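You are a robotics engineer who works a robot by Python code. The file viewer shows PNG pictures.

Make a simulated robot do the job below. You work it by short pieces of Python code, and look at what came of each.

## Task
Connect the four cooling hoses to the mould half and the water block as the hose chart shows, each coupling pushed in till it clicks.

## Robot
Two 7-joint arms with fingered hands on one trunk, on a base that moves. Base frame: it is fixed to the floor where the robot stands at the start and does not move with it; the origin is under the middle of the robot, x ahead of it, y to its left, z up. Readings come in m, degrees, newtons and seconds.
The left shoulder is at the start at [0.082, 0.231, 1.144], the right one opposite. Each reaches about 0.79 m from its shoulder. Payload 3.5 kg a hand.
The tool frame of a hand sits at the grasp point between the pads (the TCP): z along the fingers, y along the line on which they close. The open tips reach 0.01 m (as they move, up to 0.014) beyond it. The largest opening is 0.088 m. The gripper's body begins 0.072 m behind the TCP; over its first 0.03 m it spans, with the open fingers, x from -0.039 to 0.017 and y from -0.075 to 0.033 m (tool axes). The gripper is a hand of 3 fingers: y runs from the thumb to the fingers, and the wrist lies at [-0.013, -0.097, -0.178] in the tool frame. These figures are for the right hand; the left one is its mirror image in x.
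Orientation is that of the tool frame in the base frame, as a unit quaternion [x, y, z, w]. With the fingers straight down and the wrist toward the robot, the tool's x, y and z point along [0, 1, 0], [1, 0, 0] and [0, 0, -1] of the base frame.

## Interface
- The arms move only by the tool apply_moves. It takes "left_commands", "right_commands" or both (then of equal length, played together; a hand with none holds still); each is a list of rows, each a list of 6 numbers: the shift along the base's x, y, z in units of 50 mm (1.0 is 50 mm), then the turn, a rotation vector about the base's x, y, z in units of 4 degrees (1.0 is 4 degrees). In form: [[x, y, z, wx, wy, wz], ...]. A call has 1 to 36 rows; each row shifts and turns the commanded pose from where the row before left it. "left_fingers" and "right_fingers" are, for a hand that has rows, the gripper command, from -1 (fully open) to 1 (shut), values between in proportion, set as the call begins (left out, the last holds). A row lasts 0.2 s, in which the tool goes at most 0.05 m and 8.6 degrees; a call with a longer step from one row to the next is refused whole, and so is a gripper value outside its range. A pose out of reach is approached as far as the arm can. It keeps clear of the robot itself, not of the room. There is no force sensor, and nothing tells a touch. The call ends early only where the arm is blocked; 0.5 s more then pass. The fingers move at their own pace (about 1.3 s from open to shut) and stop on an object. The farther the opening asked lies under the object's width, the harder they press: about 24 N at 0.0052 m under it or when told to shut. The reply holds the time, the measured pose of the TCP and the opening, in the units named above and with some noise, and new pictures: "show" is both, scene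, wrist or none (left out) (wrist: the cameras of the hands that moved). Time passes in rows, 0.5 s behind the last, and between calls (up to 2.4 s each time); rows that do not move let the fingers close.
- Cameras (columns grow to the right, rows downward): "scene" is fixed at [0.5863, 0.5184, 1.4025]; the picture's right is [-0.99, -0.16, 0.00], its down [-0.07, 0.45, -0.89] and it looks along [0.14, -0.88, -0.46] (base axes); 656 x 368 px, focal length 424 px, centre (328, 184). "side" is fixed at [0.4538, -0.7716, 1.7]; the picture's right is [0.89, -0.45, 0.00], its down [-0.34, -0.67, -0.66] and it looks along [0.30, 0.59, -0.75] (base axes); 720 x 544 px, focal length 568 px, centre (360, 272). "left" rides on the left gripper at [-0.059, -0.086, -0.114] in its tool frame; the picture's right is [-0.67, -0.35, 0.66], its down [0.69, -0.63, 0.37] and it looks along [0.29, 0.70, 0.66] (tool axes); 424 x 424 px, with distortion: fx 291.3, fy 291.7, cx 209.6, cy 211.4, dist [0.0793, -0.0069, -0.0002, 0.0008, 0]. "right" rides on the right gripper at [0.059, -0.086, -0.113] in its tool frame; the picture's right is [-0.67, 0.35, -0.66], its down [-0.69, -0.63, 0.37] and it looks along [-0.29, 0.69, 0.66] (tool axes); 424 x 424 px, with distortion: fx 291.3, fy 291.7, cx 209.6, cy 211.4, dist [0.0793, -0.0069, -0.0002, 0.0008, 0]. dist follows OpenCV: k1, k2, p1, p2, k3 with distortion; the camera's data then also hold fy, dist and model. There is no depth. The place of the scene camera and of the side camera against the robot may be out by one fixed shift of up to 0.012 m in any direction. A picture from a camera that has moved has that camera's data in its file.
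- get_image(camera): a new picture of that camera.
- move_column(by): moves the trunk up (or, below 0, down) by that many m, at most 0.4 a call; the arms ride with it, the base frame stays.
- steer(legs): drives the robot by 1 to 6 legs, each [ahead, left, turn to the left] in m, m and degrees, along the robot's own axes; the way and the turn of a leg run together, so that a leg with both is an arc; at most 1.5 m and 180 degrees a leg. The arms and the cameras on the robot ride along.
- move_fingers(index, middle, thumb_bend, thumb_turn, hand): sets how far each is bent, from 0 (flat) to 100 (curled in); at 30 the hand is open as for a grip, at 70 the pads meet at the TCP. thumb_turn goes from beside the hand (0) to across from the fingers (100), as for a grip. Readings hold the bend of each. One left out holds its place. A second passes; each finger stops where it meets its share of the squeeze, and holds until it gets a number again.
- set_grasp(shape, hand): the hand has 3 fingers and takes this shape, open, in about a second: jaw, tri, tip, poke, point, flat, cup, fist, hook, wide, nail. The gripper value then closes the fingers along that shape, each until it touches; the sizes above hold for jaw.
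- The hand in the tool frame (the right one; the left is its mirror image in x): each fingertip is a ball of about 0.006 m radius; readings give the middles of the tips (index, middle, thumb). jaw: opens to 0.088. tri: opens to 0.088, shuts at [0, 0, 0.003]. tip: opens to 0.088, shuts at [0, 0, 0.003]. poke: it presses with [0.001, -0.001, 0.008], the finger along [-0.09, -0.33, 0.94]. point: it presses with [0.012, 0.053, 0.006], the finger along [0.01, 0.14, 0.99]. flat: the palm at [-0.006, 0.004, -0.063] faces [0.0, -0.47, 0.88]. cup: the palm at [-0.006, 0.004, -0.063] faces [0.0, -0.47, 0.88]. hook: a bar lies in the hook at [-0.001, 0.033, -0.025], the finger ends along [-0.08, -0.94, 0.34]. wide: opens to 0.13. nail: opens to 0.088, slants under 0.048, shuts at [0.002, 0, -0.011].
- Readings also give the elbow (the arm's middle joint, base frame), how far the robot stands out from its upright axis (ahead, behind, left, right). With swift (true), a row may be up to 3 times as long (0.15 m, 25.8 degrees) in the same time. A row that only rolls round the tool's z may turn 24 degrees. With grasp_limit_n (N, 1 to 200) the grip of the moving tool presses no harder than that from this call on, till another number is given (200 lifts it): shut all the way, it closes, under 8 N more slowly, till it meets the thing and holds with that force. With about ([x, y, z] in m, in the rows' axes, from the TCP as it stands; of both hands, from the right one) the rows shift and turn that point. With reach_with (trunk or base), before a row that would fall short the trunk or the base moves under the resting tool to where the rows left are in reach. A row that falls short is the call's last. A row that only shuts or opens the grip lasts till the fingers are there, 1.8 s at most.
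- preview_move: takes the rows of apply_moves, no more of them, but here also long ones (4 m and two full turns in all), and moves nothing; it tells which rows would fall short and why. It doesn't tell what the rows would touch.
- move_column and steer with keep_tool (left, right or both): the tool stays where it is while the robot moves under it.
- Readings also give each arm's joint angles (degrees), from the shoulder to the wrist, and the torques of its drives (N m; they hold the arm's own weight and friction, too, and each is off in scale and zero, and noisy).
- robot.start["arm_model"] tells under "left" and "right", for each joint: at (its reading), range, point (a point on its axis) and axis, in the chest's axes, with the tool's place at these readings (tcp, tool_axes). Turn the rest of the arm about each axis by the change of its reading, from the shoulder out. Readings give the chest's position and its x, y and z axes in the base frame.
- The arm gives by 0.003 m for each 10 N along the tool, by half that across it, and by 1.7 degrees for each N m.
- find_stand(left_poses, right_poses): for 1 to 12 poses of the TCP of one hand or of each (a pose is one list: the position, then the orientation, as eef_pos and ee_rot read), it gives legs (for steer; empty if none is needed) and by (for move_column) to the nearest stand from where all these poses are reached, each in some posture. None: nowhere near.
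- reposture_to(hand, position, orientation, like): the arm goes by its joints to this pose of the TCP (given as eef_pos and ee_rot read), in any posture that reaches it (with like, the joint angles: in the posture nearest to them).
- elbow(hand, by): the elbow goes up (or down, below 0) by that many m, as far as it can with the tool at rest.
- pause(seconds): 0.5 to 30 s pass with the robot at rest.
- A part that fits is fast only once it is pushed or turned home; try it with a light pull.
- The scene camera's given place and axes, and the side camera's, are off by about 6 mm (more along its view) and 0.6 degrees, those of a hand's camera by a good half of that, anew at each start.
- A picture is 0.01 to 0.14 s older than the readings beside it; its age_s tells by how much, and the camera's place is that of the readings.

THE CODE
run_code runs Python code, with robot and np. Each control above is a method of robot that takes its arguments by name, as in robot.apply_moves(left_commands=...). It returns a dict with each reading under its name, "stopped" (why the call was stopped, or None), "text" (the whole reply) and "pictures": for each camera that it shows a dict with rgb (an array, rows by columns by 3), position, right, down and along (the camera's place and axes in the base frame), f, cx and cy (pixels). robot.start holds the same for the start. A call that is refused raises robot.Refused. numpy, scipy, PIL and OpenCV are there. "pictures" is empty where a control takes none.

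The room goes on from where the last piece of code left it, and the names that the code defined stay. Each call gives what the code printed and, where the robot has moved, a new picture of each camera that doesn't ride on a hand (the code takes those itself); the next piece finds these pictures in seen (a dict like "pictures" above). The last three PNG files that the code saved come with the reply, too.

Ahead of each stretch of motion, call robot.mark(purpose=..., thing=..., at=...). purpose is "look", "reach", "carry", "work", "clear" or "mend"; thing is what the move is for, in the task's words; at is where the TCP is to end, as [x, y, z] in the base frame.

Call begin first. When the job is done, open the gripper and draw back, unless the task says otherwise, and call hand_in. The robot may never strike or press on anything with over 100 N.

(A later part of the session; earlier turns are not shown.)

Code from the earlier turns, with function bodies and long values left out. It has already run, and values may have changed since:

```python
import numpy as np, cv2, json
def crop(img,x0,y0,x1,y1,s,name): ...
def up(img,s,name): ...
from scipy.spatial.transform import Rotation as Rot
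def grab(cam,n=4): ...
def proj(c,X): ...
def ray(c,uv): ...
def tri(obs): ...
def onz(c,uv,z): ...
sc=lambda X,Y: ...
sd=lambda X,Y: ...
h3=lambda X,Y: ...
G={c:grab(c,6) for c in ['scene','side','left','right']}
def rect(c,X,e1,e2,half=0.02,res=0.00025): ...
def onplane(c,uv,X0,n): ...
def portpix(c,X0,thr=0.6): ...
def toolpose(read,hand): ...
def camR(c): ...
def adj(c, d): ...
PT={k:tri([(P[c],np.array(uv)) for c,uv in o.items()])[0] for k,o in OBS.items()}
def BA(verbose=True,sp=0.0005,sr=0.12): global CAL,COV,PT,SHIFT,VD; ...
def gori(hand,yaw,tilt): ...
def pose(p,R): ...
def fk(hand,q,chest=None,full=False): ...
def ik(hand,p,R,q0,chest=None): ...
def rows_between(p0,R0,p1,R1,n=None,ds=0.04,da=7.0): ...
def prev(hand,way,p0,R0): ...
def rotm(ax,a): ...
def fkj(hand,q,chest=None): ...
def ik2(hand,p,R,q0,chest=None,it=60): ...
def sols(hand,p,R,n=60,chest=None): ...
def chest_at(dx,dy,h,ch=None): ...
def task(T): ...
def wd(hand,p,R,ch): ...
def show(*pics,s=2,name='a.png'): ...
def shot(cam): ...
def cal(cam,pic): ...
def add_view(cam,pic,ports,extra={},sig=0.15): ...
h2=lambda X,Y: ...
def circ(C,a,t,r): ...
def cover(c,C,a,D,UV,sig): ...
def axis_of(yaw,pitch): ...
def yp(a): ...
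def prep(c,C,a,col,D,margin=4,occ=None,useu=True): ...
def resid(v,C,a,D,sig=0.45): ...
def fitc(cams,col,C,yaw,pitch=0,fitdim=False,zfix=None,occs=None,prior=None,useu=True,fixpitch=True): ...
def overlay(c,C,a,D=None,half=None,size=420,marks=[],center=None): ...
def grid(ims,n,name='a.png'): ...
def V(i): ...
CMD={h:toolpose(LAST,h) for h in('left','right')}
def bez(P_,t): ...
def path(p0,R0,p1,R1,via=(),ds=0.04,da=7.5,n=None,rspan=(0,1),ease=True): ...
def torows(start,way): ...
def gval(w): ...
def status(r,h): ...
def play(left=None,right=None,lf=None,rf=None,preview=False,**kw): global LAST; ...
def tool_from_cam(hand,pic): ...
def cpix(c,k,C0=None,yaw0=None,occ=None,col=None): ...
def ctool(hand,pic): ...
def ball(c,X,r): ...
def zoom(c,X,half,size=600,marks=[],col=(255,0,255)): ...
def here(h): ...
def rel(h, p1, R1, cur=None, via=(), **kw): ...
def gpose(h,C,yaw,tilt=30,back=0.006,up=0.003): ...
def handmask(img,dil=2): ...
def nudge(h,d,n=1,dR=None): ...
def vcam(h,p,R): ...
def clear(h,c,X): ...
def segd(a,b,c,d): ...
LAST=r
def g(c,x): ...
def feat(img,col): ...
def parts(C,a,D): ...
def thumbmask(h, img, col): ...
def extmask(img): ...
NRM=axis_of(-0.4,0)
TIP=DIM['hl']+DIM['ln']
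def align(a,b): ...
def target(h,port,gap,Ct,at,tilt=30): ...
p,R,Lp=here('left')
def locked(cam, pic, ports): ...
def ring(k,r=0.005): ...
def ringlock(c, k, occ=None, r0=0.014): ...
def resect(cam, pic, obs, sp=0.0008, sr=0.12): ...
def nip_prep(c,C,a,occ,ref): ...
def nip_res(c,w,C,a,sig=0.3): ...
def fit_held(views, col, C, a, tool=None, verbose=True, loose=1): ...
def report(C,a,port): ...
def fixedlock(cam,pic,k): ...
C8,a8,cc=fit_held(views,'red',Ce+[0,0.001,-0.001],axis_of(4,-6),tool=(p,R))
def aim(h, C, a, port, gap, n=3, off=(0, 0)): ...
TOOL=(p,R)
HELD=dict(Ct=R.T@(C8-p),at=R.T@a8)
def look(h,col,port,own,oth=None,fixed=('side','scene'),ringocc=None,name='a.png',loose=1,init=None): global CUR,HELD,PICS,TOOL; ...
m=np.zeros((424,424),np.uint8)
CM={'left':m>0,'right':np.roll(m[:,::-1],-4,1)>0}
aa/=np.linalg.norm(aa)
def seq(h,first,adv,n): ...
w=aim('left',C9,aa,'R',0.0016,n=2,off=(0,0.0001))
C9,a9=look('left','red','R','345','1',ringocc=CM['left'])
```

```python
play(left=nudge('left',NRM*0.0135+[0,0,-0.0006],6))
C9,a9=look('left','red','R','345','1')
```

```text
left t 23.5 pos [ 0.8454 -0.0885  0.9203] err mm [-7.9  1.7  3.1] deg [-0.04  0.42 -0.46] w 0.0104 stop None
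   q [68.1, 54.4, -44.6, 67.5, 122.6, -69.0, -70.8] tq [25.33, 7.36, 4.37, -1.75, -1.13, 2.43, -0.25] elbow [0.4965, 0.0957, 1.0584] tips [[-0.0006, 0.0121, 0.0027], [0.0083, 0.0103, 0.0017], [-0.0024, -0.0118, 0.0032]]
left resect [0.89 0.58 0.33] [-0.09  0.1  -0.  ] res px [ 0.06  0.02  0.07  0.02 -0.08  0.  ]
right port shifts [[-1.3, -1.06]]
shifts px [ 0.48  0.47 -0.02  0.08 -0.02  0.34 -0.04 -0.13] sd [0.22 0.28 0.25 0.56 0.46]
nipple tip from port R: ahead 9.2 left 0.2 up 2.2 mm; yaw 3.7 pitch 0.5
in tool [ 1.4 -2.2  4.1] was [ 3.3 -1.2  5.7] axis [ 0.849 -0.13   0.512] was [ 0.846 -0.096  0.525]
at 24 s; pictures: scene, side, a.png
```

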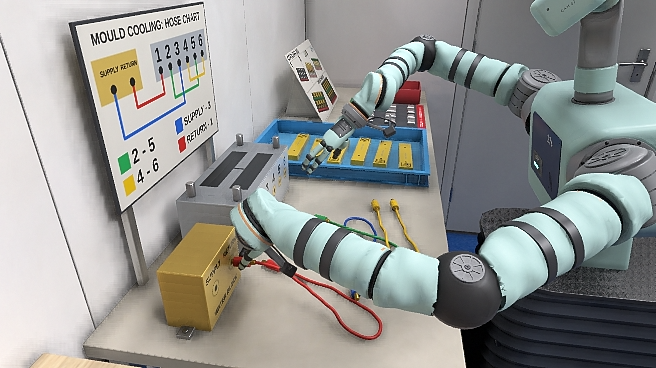

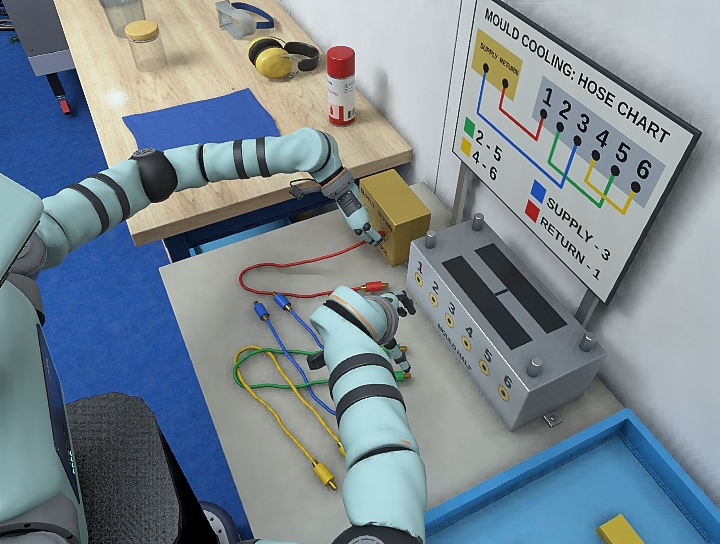

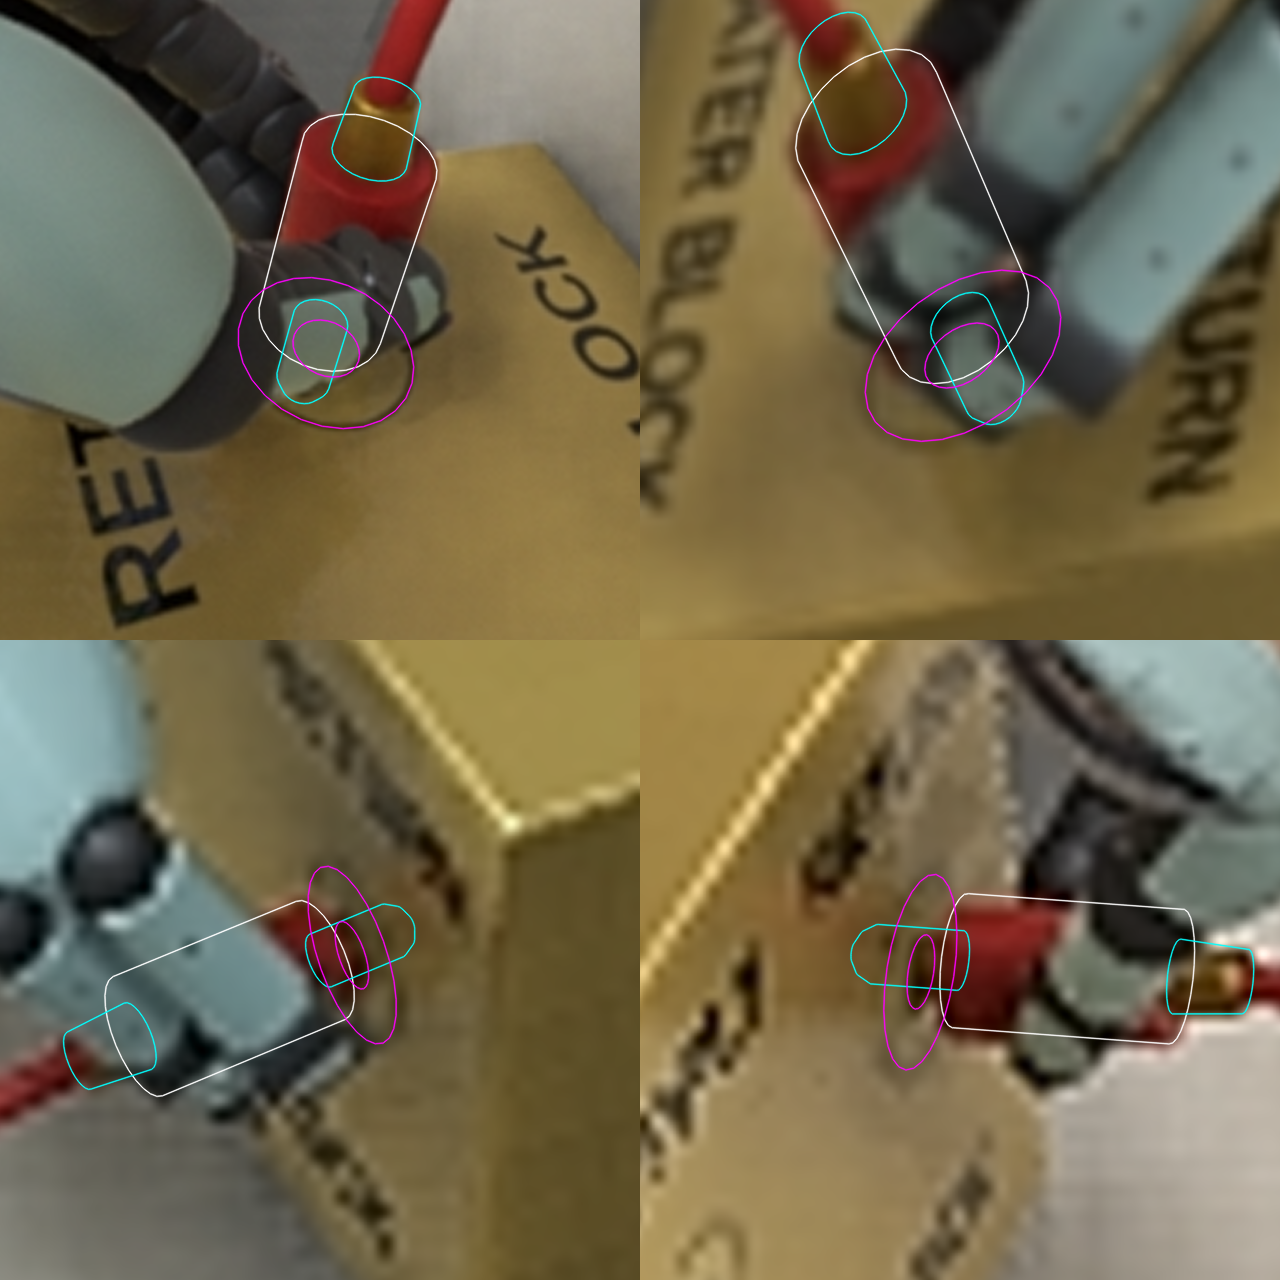

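```python
TQ0=np.mean([[18.73,6.48,3.1,0.74,0.11,0.5,0.17],[20.23,6.27,2.99,0.55,0.26,0.37,0.17],[19.81,7.08,3.12,0.46,-0.18,0.44,0.14]],0)
def force(h,tq0,r=None):
    r=r or LAST; ch=(np.array(r['chest position']),np.array(r['chest axes']).T); J=fkj(h,r[h+'_joint angles'],ch)[3]
    Wt=1/np.array([0.8,0.6,0.35,0.3,0.15,0.1,0.05]); d=np.array(r[h+'_joint torques'])-tq0
    F,*_=np.linalg.lstsq(J[:3].T*Wt[:,None],d*Wt,rcond=None); print('force by hand',F.round(1),'res',(J[:3].T@F-d).round(2)); return F
force('left',TQ0)
def look(h,col,port,own,oth=None,fixed=('side','scene'),ringocc=None,name='a.png',loose=1,init=None,nip=True,othnip=False):
    global TOOL,HELD,CUR,PICS
    p,R,pic=here(h); c=cal(h,pic); obs={k:portpix(c,PT[k]) for k in own}
    if ringocc is not None: obs[port]=ringlock(c,port,ringocc,0.01317)
    cO=resect(h,pic,obs) if obs else c
    views=[dict(c=cO,occ=thumbmask(h,pic['rgb'],col),brass=True,shift=0.6 if obs else 1.5,w=0.7)]
    o='right' if h=='left' else 'left'
    if oth: cR=locked(o,grab(o,3),oth); views.append(dict(c=cR,occ=extmask(cR['rgb']),shift=0.2,w=0.6,brass=othnip))
    for cam in fixed:
        cF=fixedlock(cam,grab(cam,4),port); views.append(dict(c=cF,occ=extmask(cF['rgb']),shift=0.15,nip=1 if nip else 0,ref=G[cam]['rgb']))
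    C0,a0=init or (p+R@HELD['Ct'],R@HELD['at'])
    C,a,cc=fit_held(views,col,C0,a0,tool=(p,R),loose=loose); report(C,a,port); print('in tool',(R.T@(C-p)*1e3).round(1),'was',(HELD['Ct']*1e3).round(1),'axis',(R.T@a).round(3),'was',HELD['at'].round(3))
    TOOL=(p,R); HELD=dict(Ct=R.T@(C-p),at=R.T@a); CUR=(C,a); PICS=cc
    grid([overlay(x,C,a,size=640,marks=[ring(port),ring(port,0.01317)],center=C+0.015*a) for x in cc],2,name); return C,a
C9,a9=look('left','red','R','345','1',nip=False)
grid([zoom(x,C9+0.012*a9,0.03*x['f']/np.linalg.norm(x['position']-C9),640) for x in PICS],2,'b.png')
```

```text
force by hand [17.7 -0.9 -0.9] res [-2.5  -0.35  0.76  0.18  0.04 -0.07 -0.1 ]
left resect [0.91 0.59 0.33] [-0.09  0.1  -0.01] res px [ 0.07  0.02  0.06  0.02 -0.09  0.  ]
right port shifts [[-1.3, -1.05]]
shifts px [ 0.25  0.3  -0.03  0.11 -0.02  0.24 -0.06 -0.08] sd [0.22 0.29 0.24 0.6  0.48]
nipple tip from port R: ahead 9.1 left 0.6 up 2.0 mm; yaw 4.0 pitch 0.4
in tool [ 1.3 -2.4  4.1] was [ 1.4 -2.2  4.1] axis [ 0.848 -0.135  0.513] was [ 0.849 -0.13   0.512]
at 24 s; pictures: a.png, b.png
```

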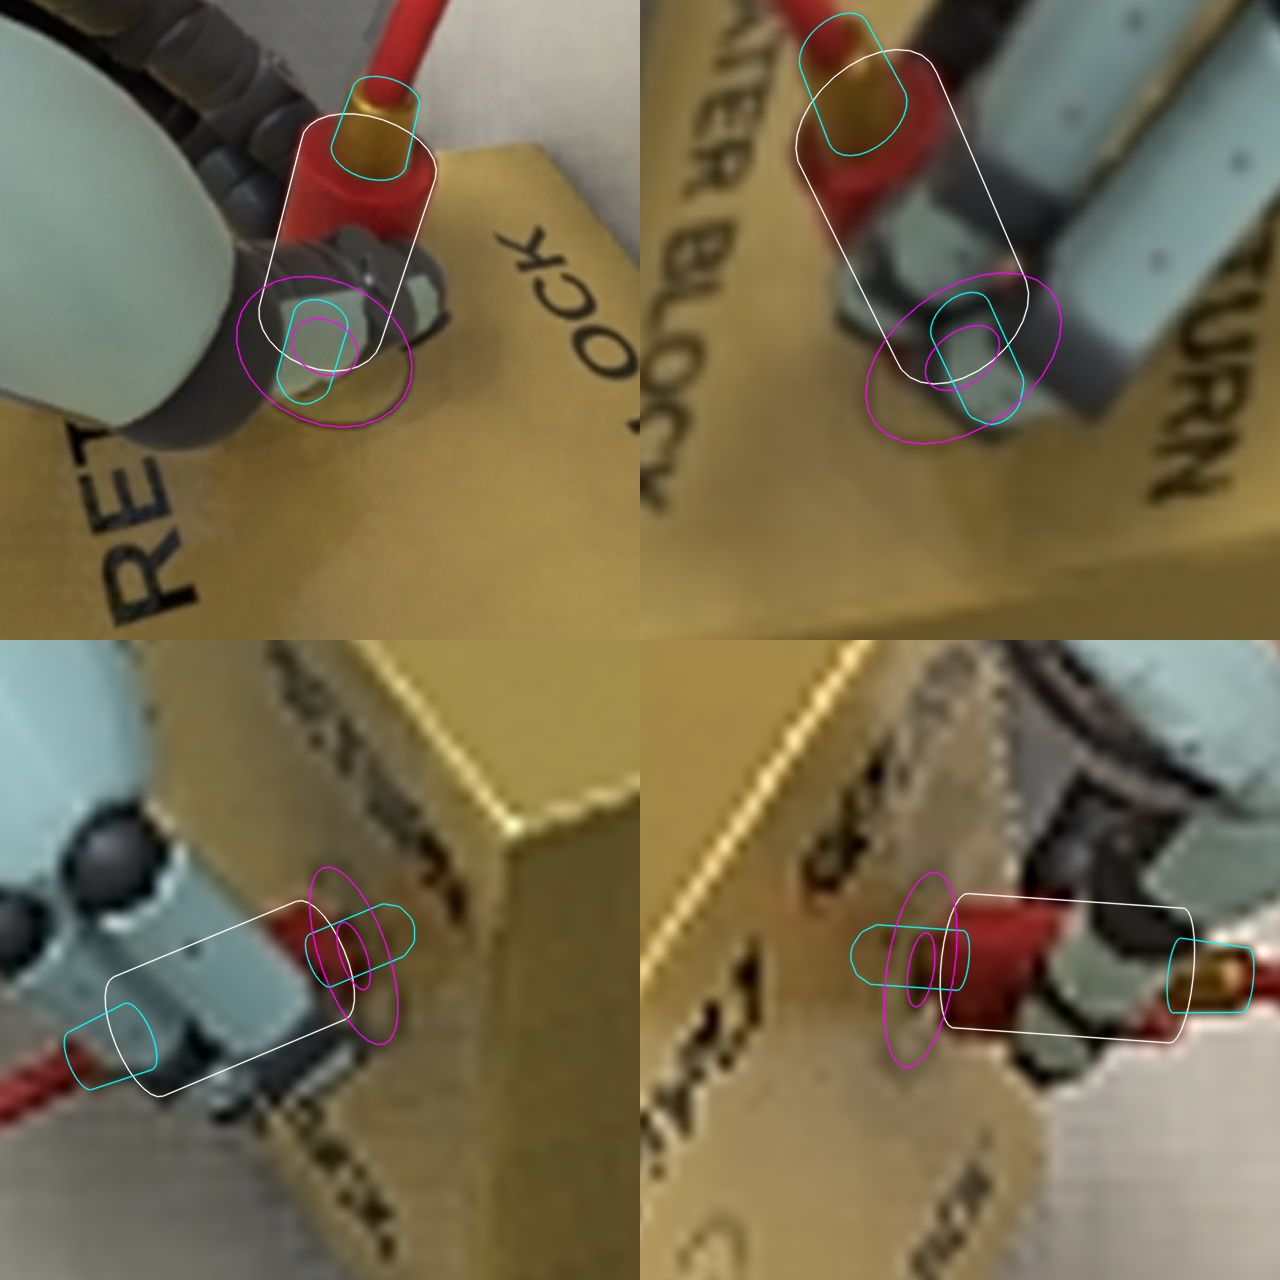

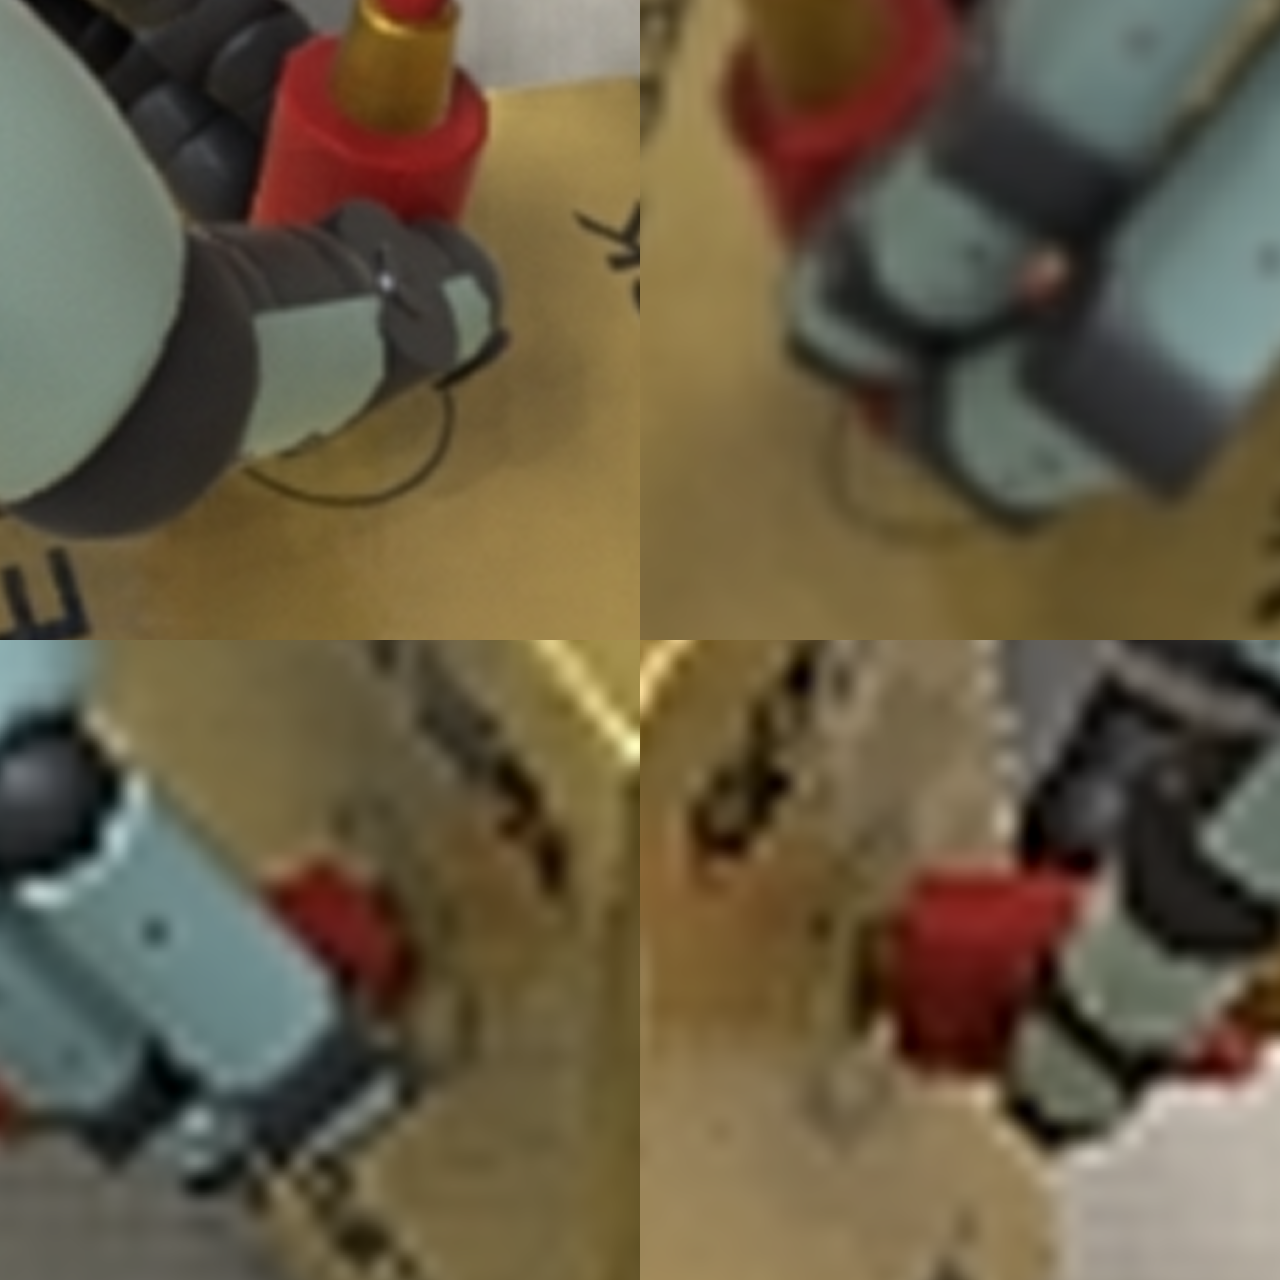

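```python
def about(h,X,rv,d,n):
    pc,Rc=CMD[h]; p=TOOL[0]; dR=Rot.from_rotvec(np.radians(rv)).as_matrix()
    return path(pc,Rc,pc+(X+dR@(p-X)-p)+np.array(d),dR@Rc,n=n,ease=False)
play(left=about('left',PT['R'],[0,0,-3],NRM*0.004+[0,0,-0.0012],3)); force('left',TQ0)
C9,a9=look('left','red','R','345','1',nip=False)
grid([zoom(x,C9+0.012*a9,0.03*x['f']/np.linalg.norm(x['position']-C9),640) for x in PICS],2,'b.png')
```

```text
left t 24.7 pos [ 0.8512 -0.0871  0.9189] err mm [-5.9  1.9  2.9] deg [-0.09  0.15 -0.22] w 0.01 stop None
   q [68.7, 52.8, -43.5, 63.6, 125.4, -72.2, -75.1] tq [21.95, 7.06, 3.09, -0.51, -0.63, 1.46, -0.09] elbow [0.5019, 0.0885, 1.0609] tips [[-0.0015, 0.013, 0.0033], [0.0097, 0.0109, 0.0016], [-0.0038, -0.0122, 0.0022]]
force by hand [ 9.8 -0.7 -1.8] res [-1.31 -0.54  0.57 -0.11  0.03 -0.04 -0.02]
left resect [0.14 0.44 0.13] [-0.06  0.01 -0.01] res px [ 0.   -0.01  0.07  0.12 -0.06 -0.07]
right port shifts [[-0.7, -0.25]]
shifts px [ 0.34  0.41 -0.02  0.19 -0.06  0.2  -0.   -0.1 ] sd [0.23 0.29 0.24 0.55 0.44]
nipple tip from port R: ahead 13.8 left 0.5 up 1.8 mm; yaw 2.8 pitch 2.9
in tool [ 0.8 -1.7  3.3] was [ 1.3 -2.4  4.1] axis [ 0.864 -0.161  0.478] was [ 0.848 -0.135  0.513]
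at 25 s; pictures: scene, side, a.png, b.png
```

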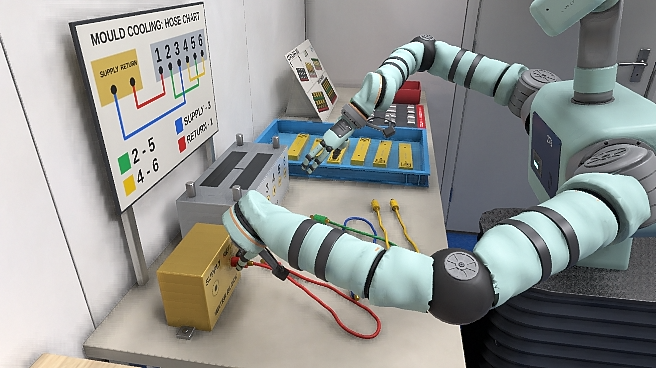

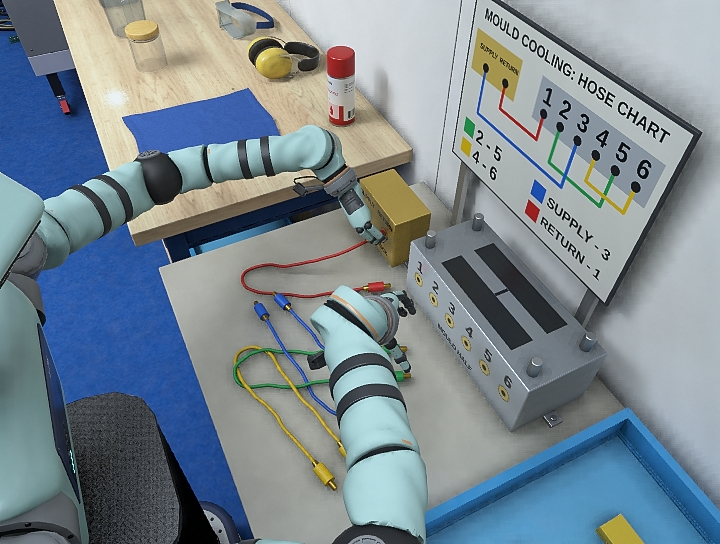

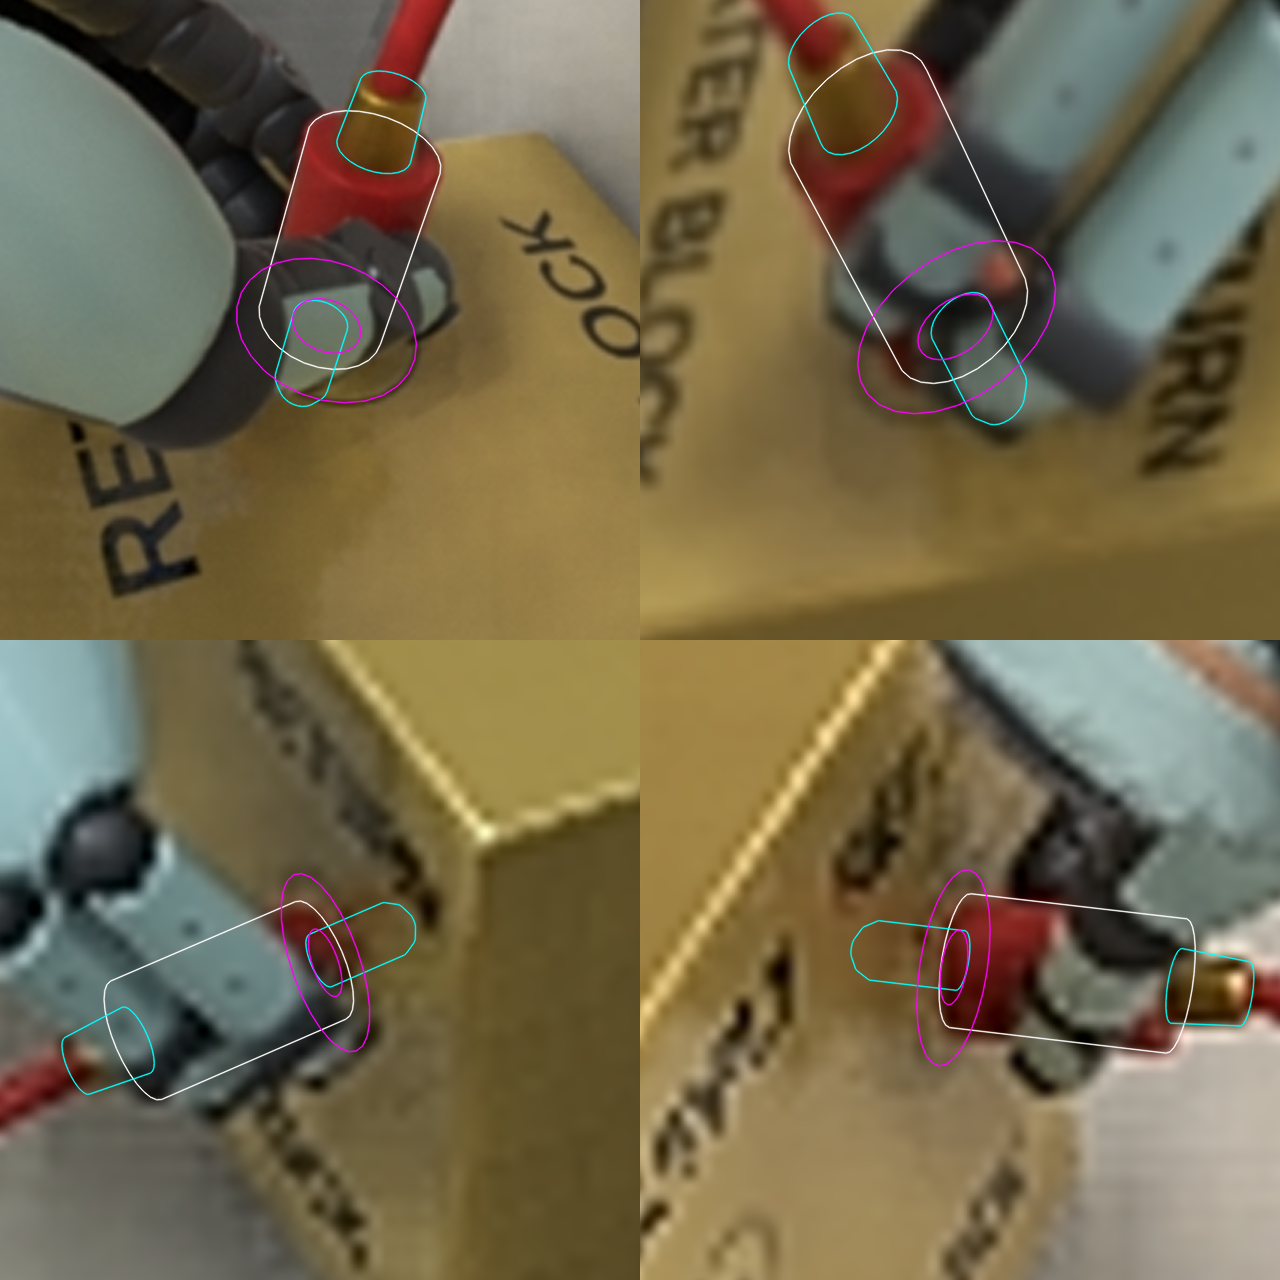

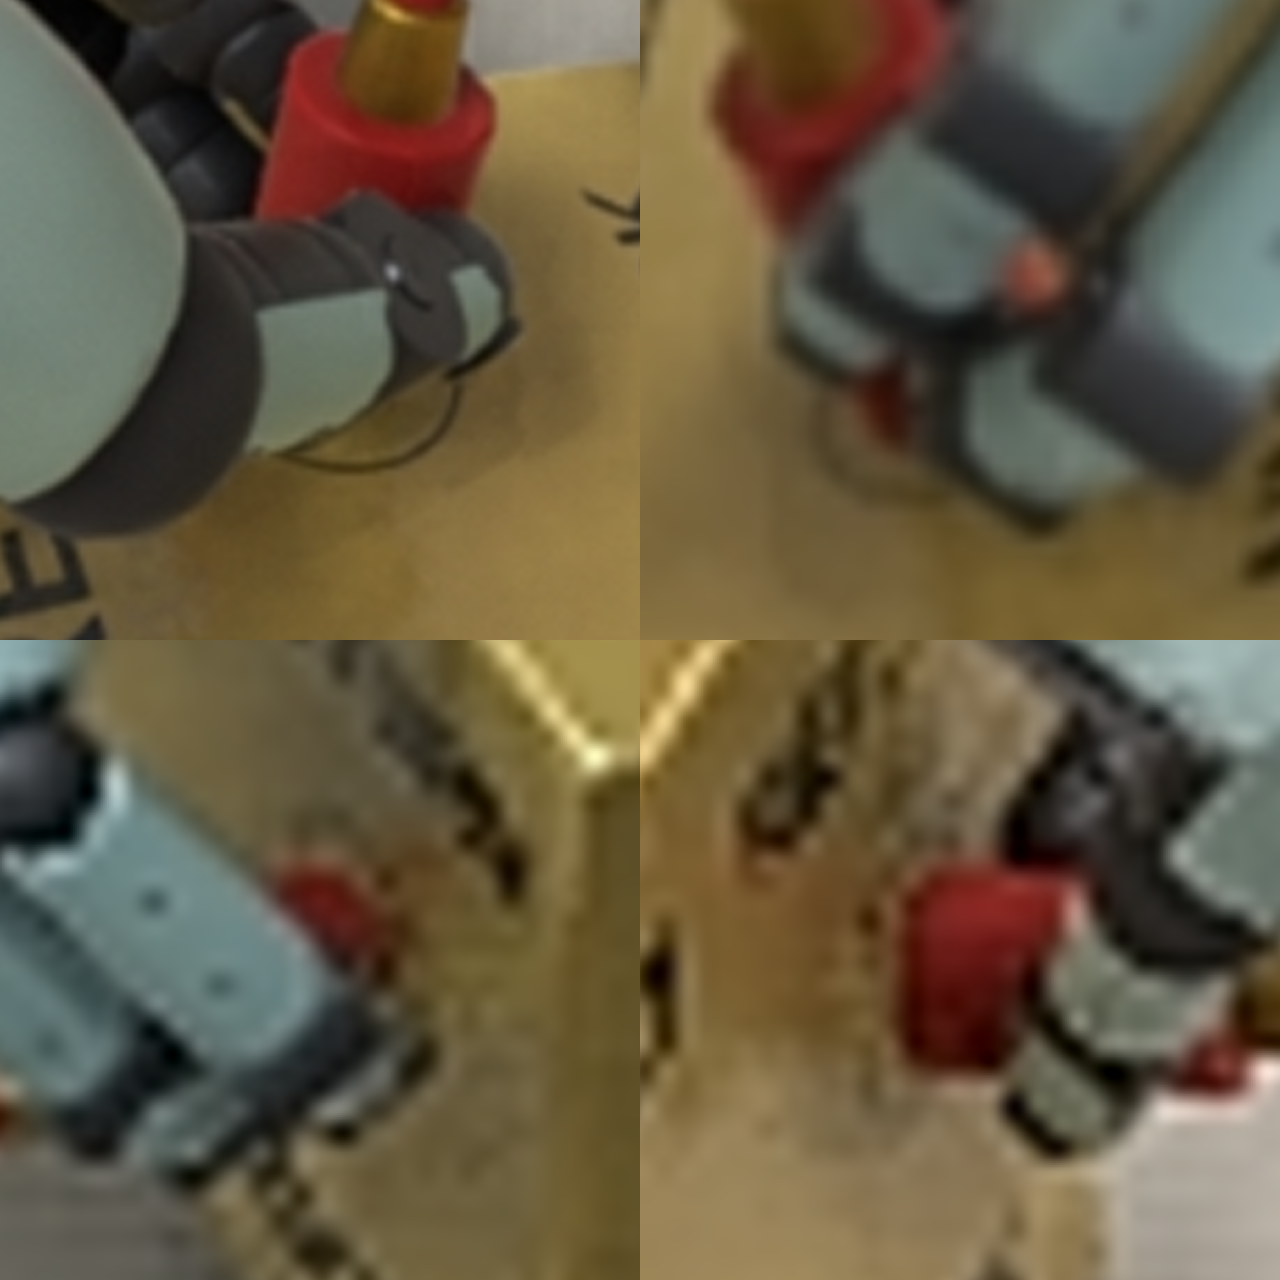

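```python
play(left=nudge('left',NRM*0.002,1)); force('left',TQ0)
C9,a9=look('left','red','R','345','1',nip=False)
```

```text
left t 25.2 pos [ 0.8523 -0.0869  0.9193] err mm [-6.8  2.1  3.3] deg [-0.05  0.14 -0.33] w 0.0101 stop None
   q [69.0, 52.4, -43.5, 62.8, 125.6, -72.7, -75.4] tq [24.03, 6.47, 3.66, -1.11, -0.72, 2.04, -0.21] elbow [0.5021, 0.0895, 1.0587] tips [[-0.0015, 0.013, 0.0033], [0.0097, 0.0109, 0.0016], [-0.0035, -0.0116, 0.0025]]
force by hand [14.5 -1.5 -1.8] res [-2.26 -0.14  0.63  0.24 -0.04 -0.02 -0.04]
left resect [ 0.21 -0.07  0.04] [ 0.    0.01 -0.01] res px [ 0.01 -0.06  0.1   0.08 -0.11 -0.02]
right port shifts [[0.31, 0.2]]
shifts px [ 1.19  0.49  0.02  0.31 -0.03  0.15  0.08 -0.15] sd [0.26 0.32 0.29 0.55 0.44]
nipple tip from port R: ahead 14.6 left 0.1 up 1.6 mm; yaw 2.3 pitch 2.2
in tool [ 0.6 -0.2  3.4] was [ 0.8 -1.7  3.3] axis [ 0.859 -0.154  0.488] was [ 0.864 -0.161  0.478]
at 25 s; pictures: scene, side, a.png
```

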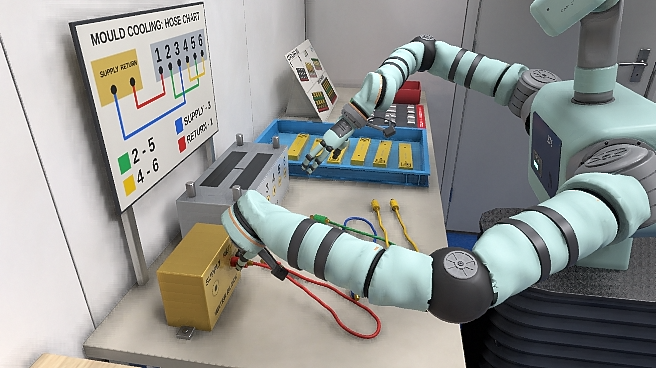

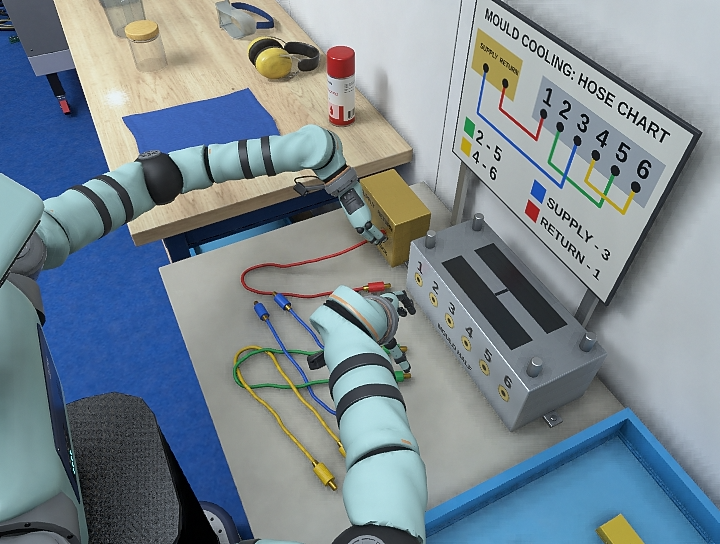

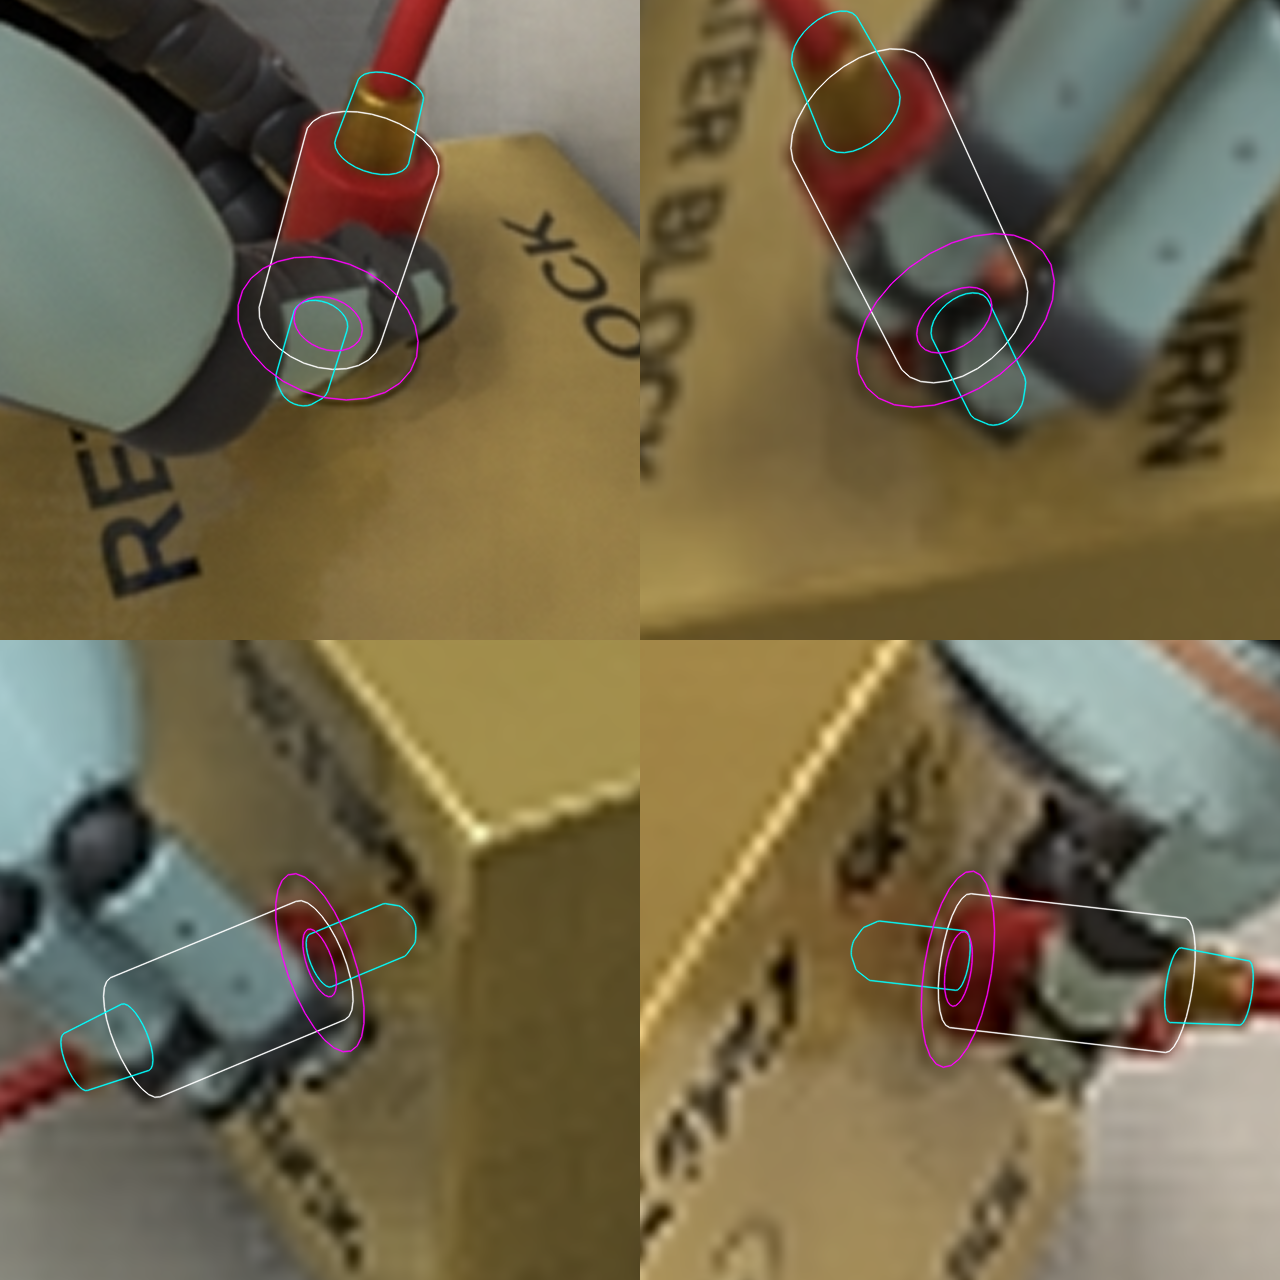

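```python
play(left=nudge('left',-NRM*0.009+[0,0,0.001],3)); force('left',TQ0)
C9,a9=look('left','red','R','345','1',nip=False,init=CUR)
```

```text
left t 26.2 pos [ 0.8492 -0.0867  0.919 ] err mm [-0.9  2.2  2. ] deg [-0.24 -0.1  -0.14] w 0.0088 stop None
   q [67.9, 53.9, -43.3, 65.9, 124.9, -71.6, -74.2] tq [18.21, 5.93, 2.15, 1.49, 0.44, -0.04, 0.24] elbow [0.495, 0.0929, 1.06] tips [[-0.0032, 0.0132, 0.0039], [0.0091, 0.009, 0.0024], [-0.0021, -0.0133, 0.0033]]
force by hand [-3.9 -1.  -0.9] res [ 0.26 -0.27  0.06 -0.17 -0.02  0.02  0.05]
left resect [0.23 0.37 0.26] [-0.1   0.07  0.  ] res px [-0.11 -0.06  0.15  0.06 -0.01  0.03]
right port shifts [[-0.47, -0.08]]
shifts px [ 0.7   0.3   0.06  0.17 -0.04  0.22  0.03 -0.1 ] sd [0.22 0.28 0.26 0.55 0.46]
nipple tip from port R: ahead 14.2 left 0.0 up 1.7 mm; yaw -0.5 pitch 2.8
in tool [ 2.6 -1.4  5.1] was [ 0.6 -0.2  3.4] axis [ 0.868 -0.102  0.486] was [ 0.859 -0.154  0.488]
at 26 s; pictures: scene, side, a.png
```

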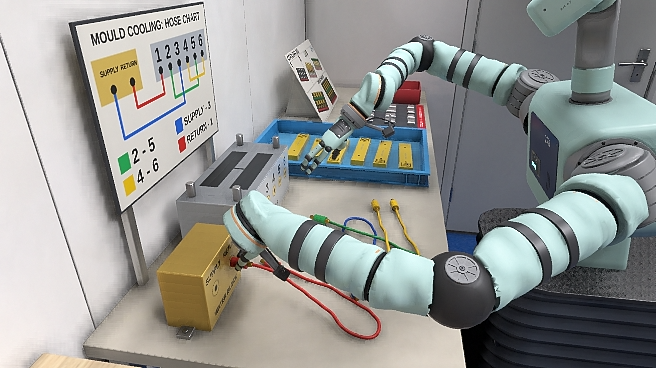

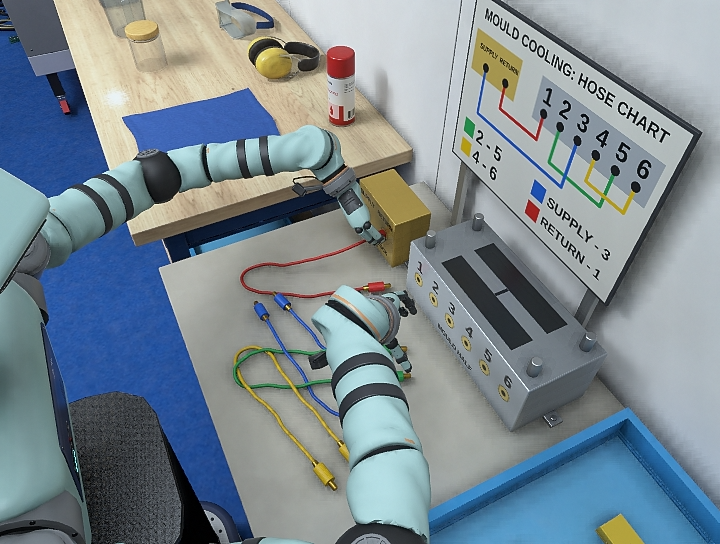

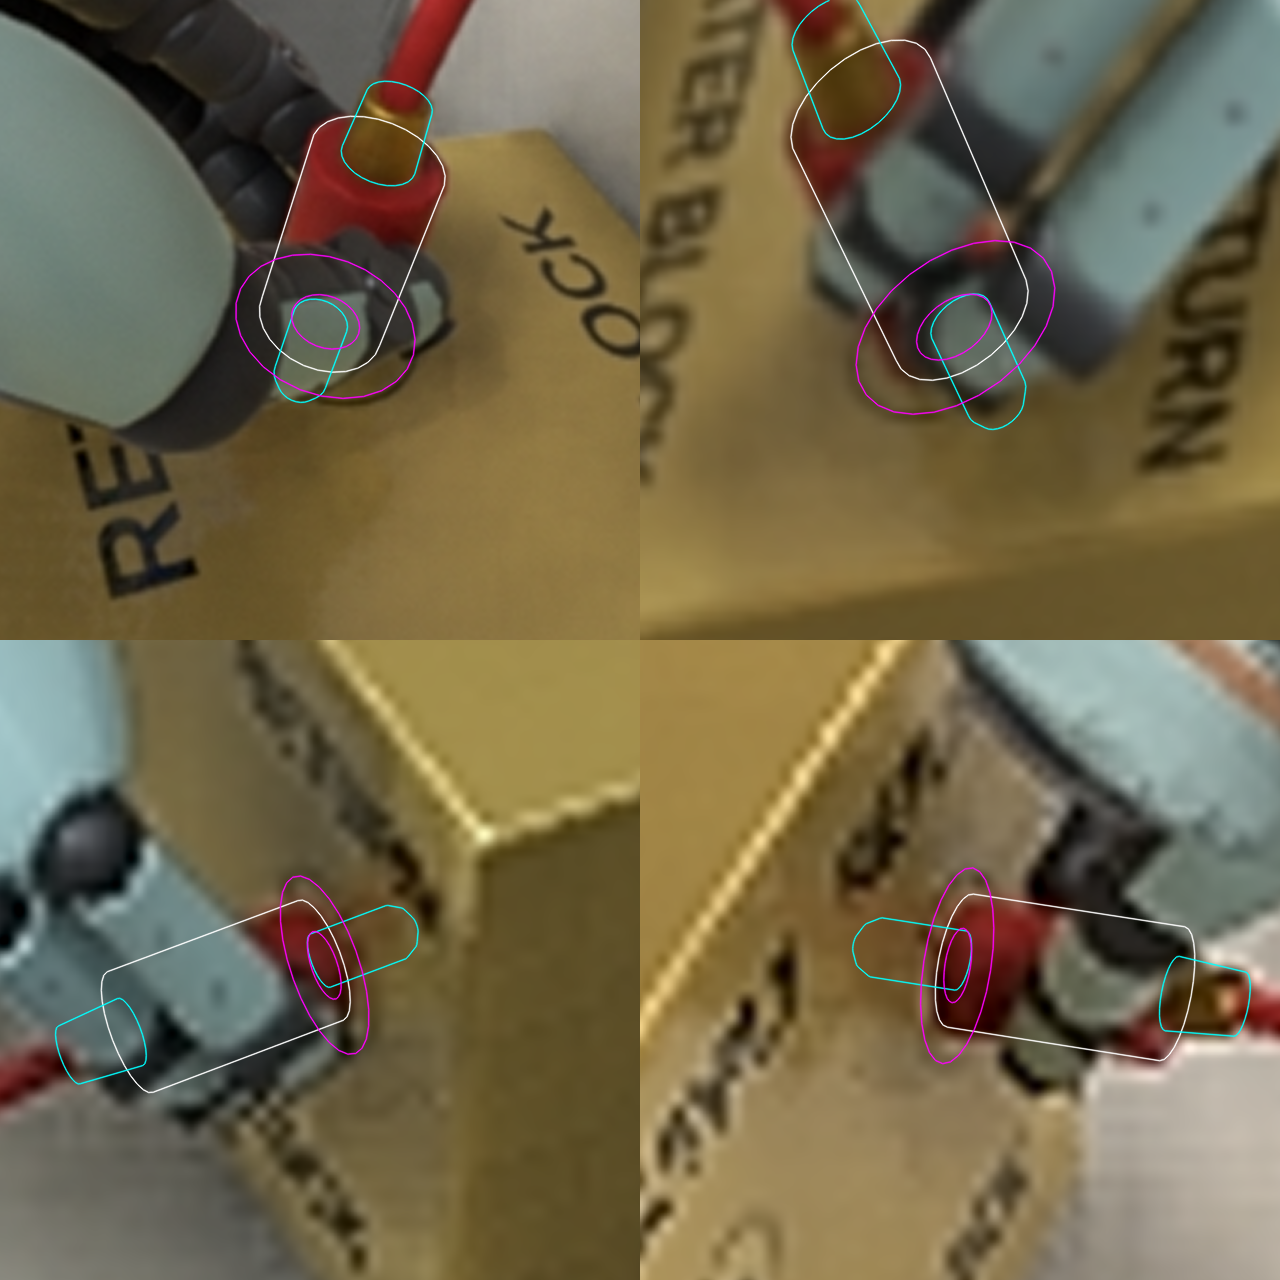

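```python
cR=locked('right',grab('right',3),'1'); cS=fixedlock('side',grab('side',4),'1'); ZC=0.8604
C0=onz(cS,(378,287),ZC); print(C0)
C,a,_=fitc([cR,cS],'red',C0,-20,zfix=ZC); print(C,yp(a)); RB=(C,yp(a)[0])
grid([overlay(x,C,a,size=500) for x in(cR,cS)],2); show(cR,shot('left'),name='b.png')
```

```text
right port shifts [[-0.47, -0.08]]
[ 0.81831396 -0.1631891   0.8604    ]
[ 0.81482435 -0.15998222  0.86039659] (np.float64(-18.11548595555021), np.float64(0.00379301341444744))
at 26 s; pictures: a.png, b.png
```

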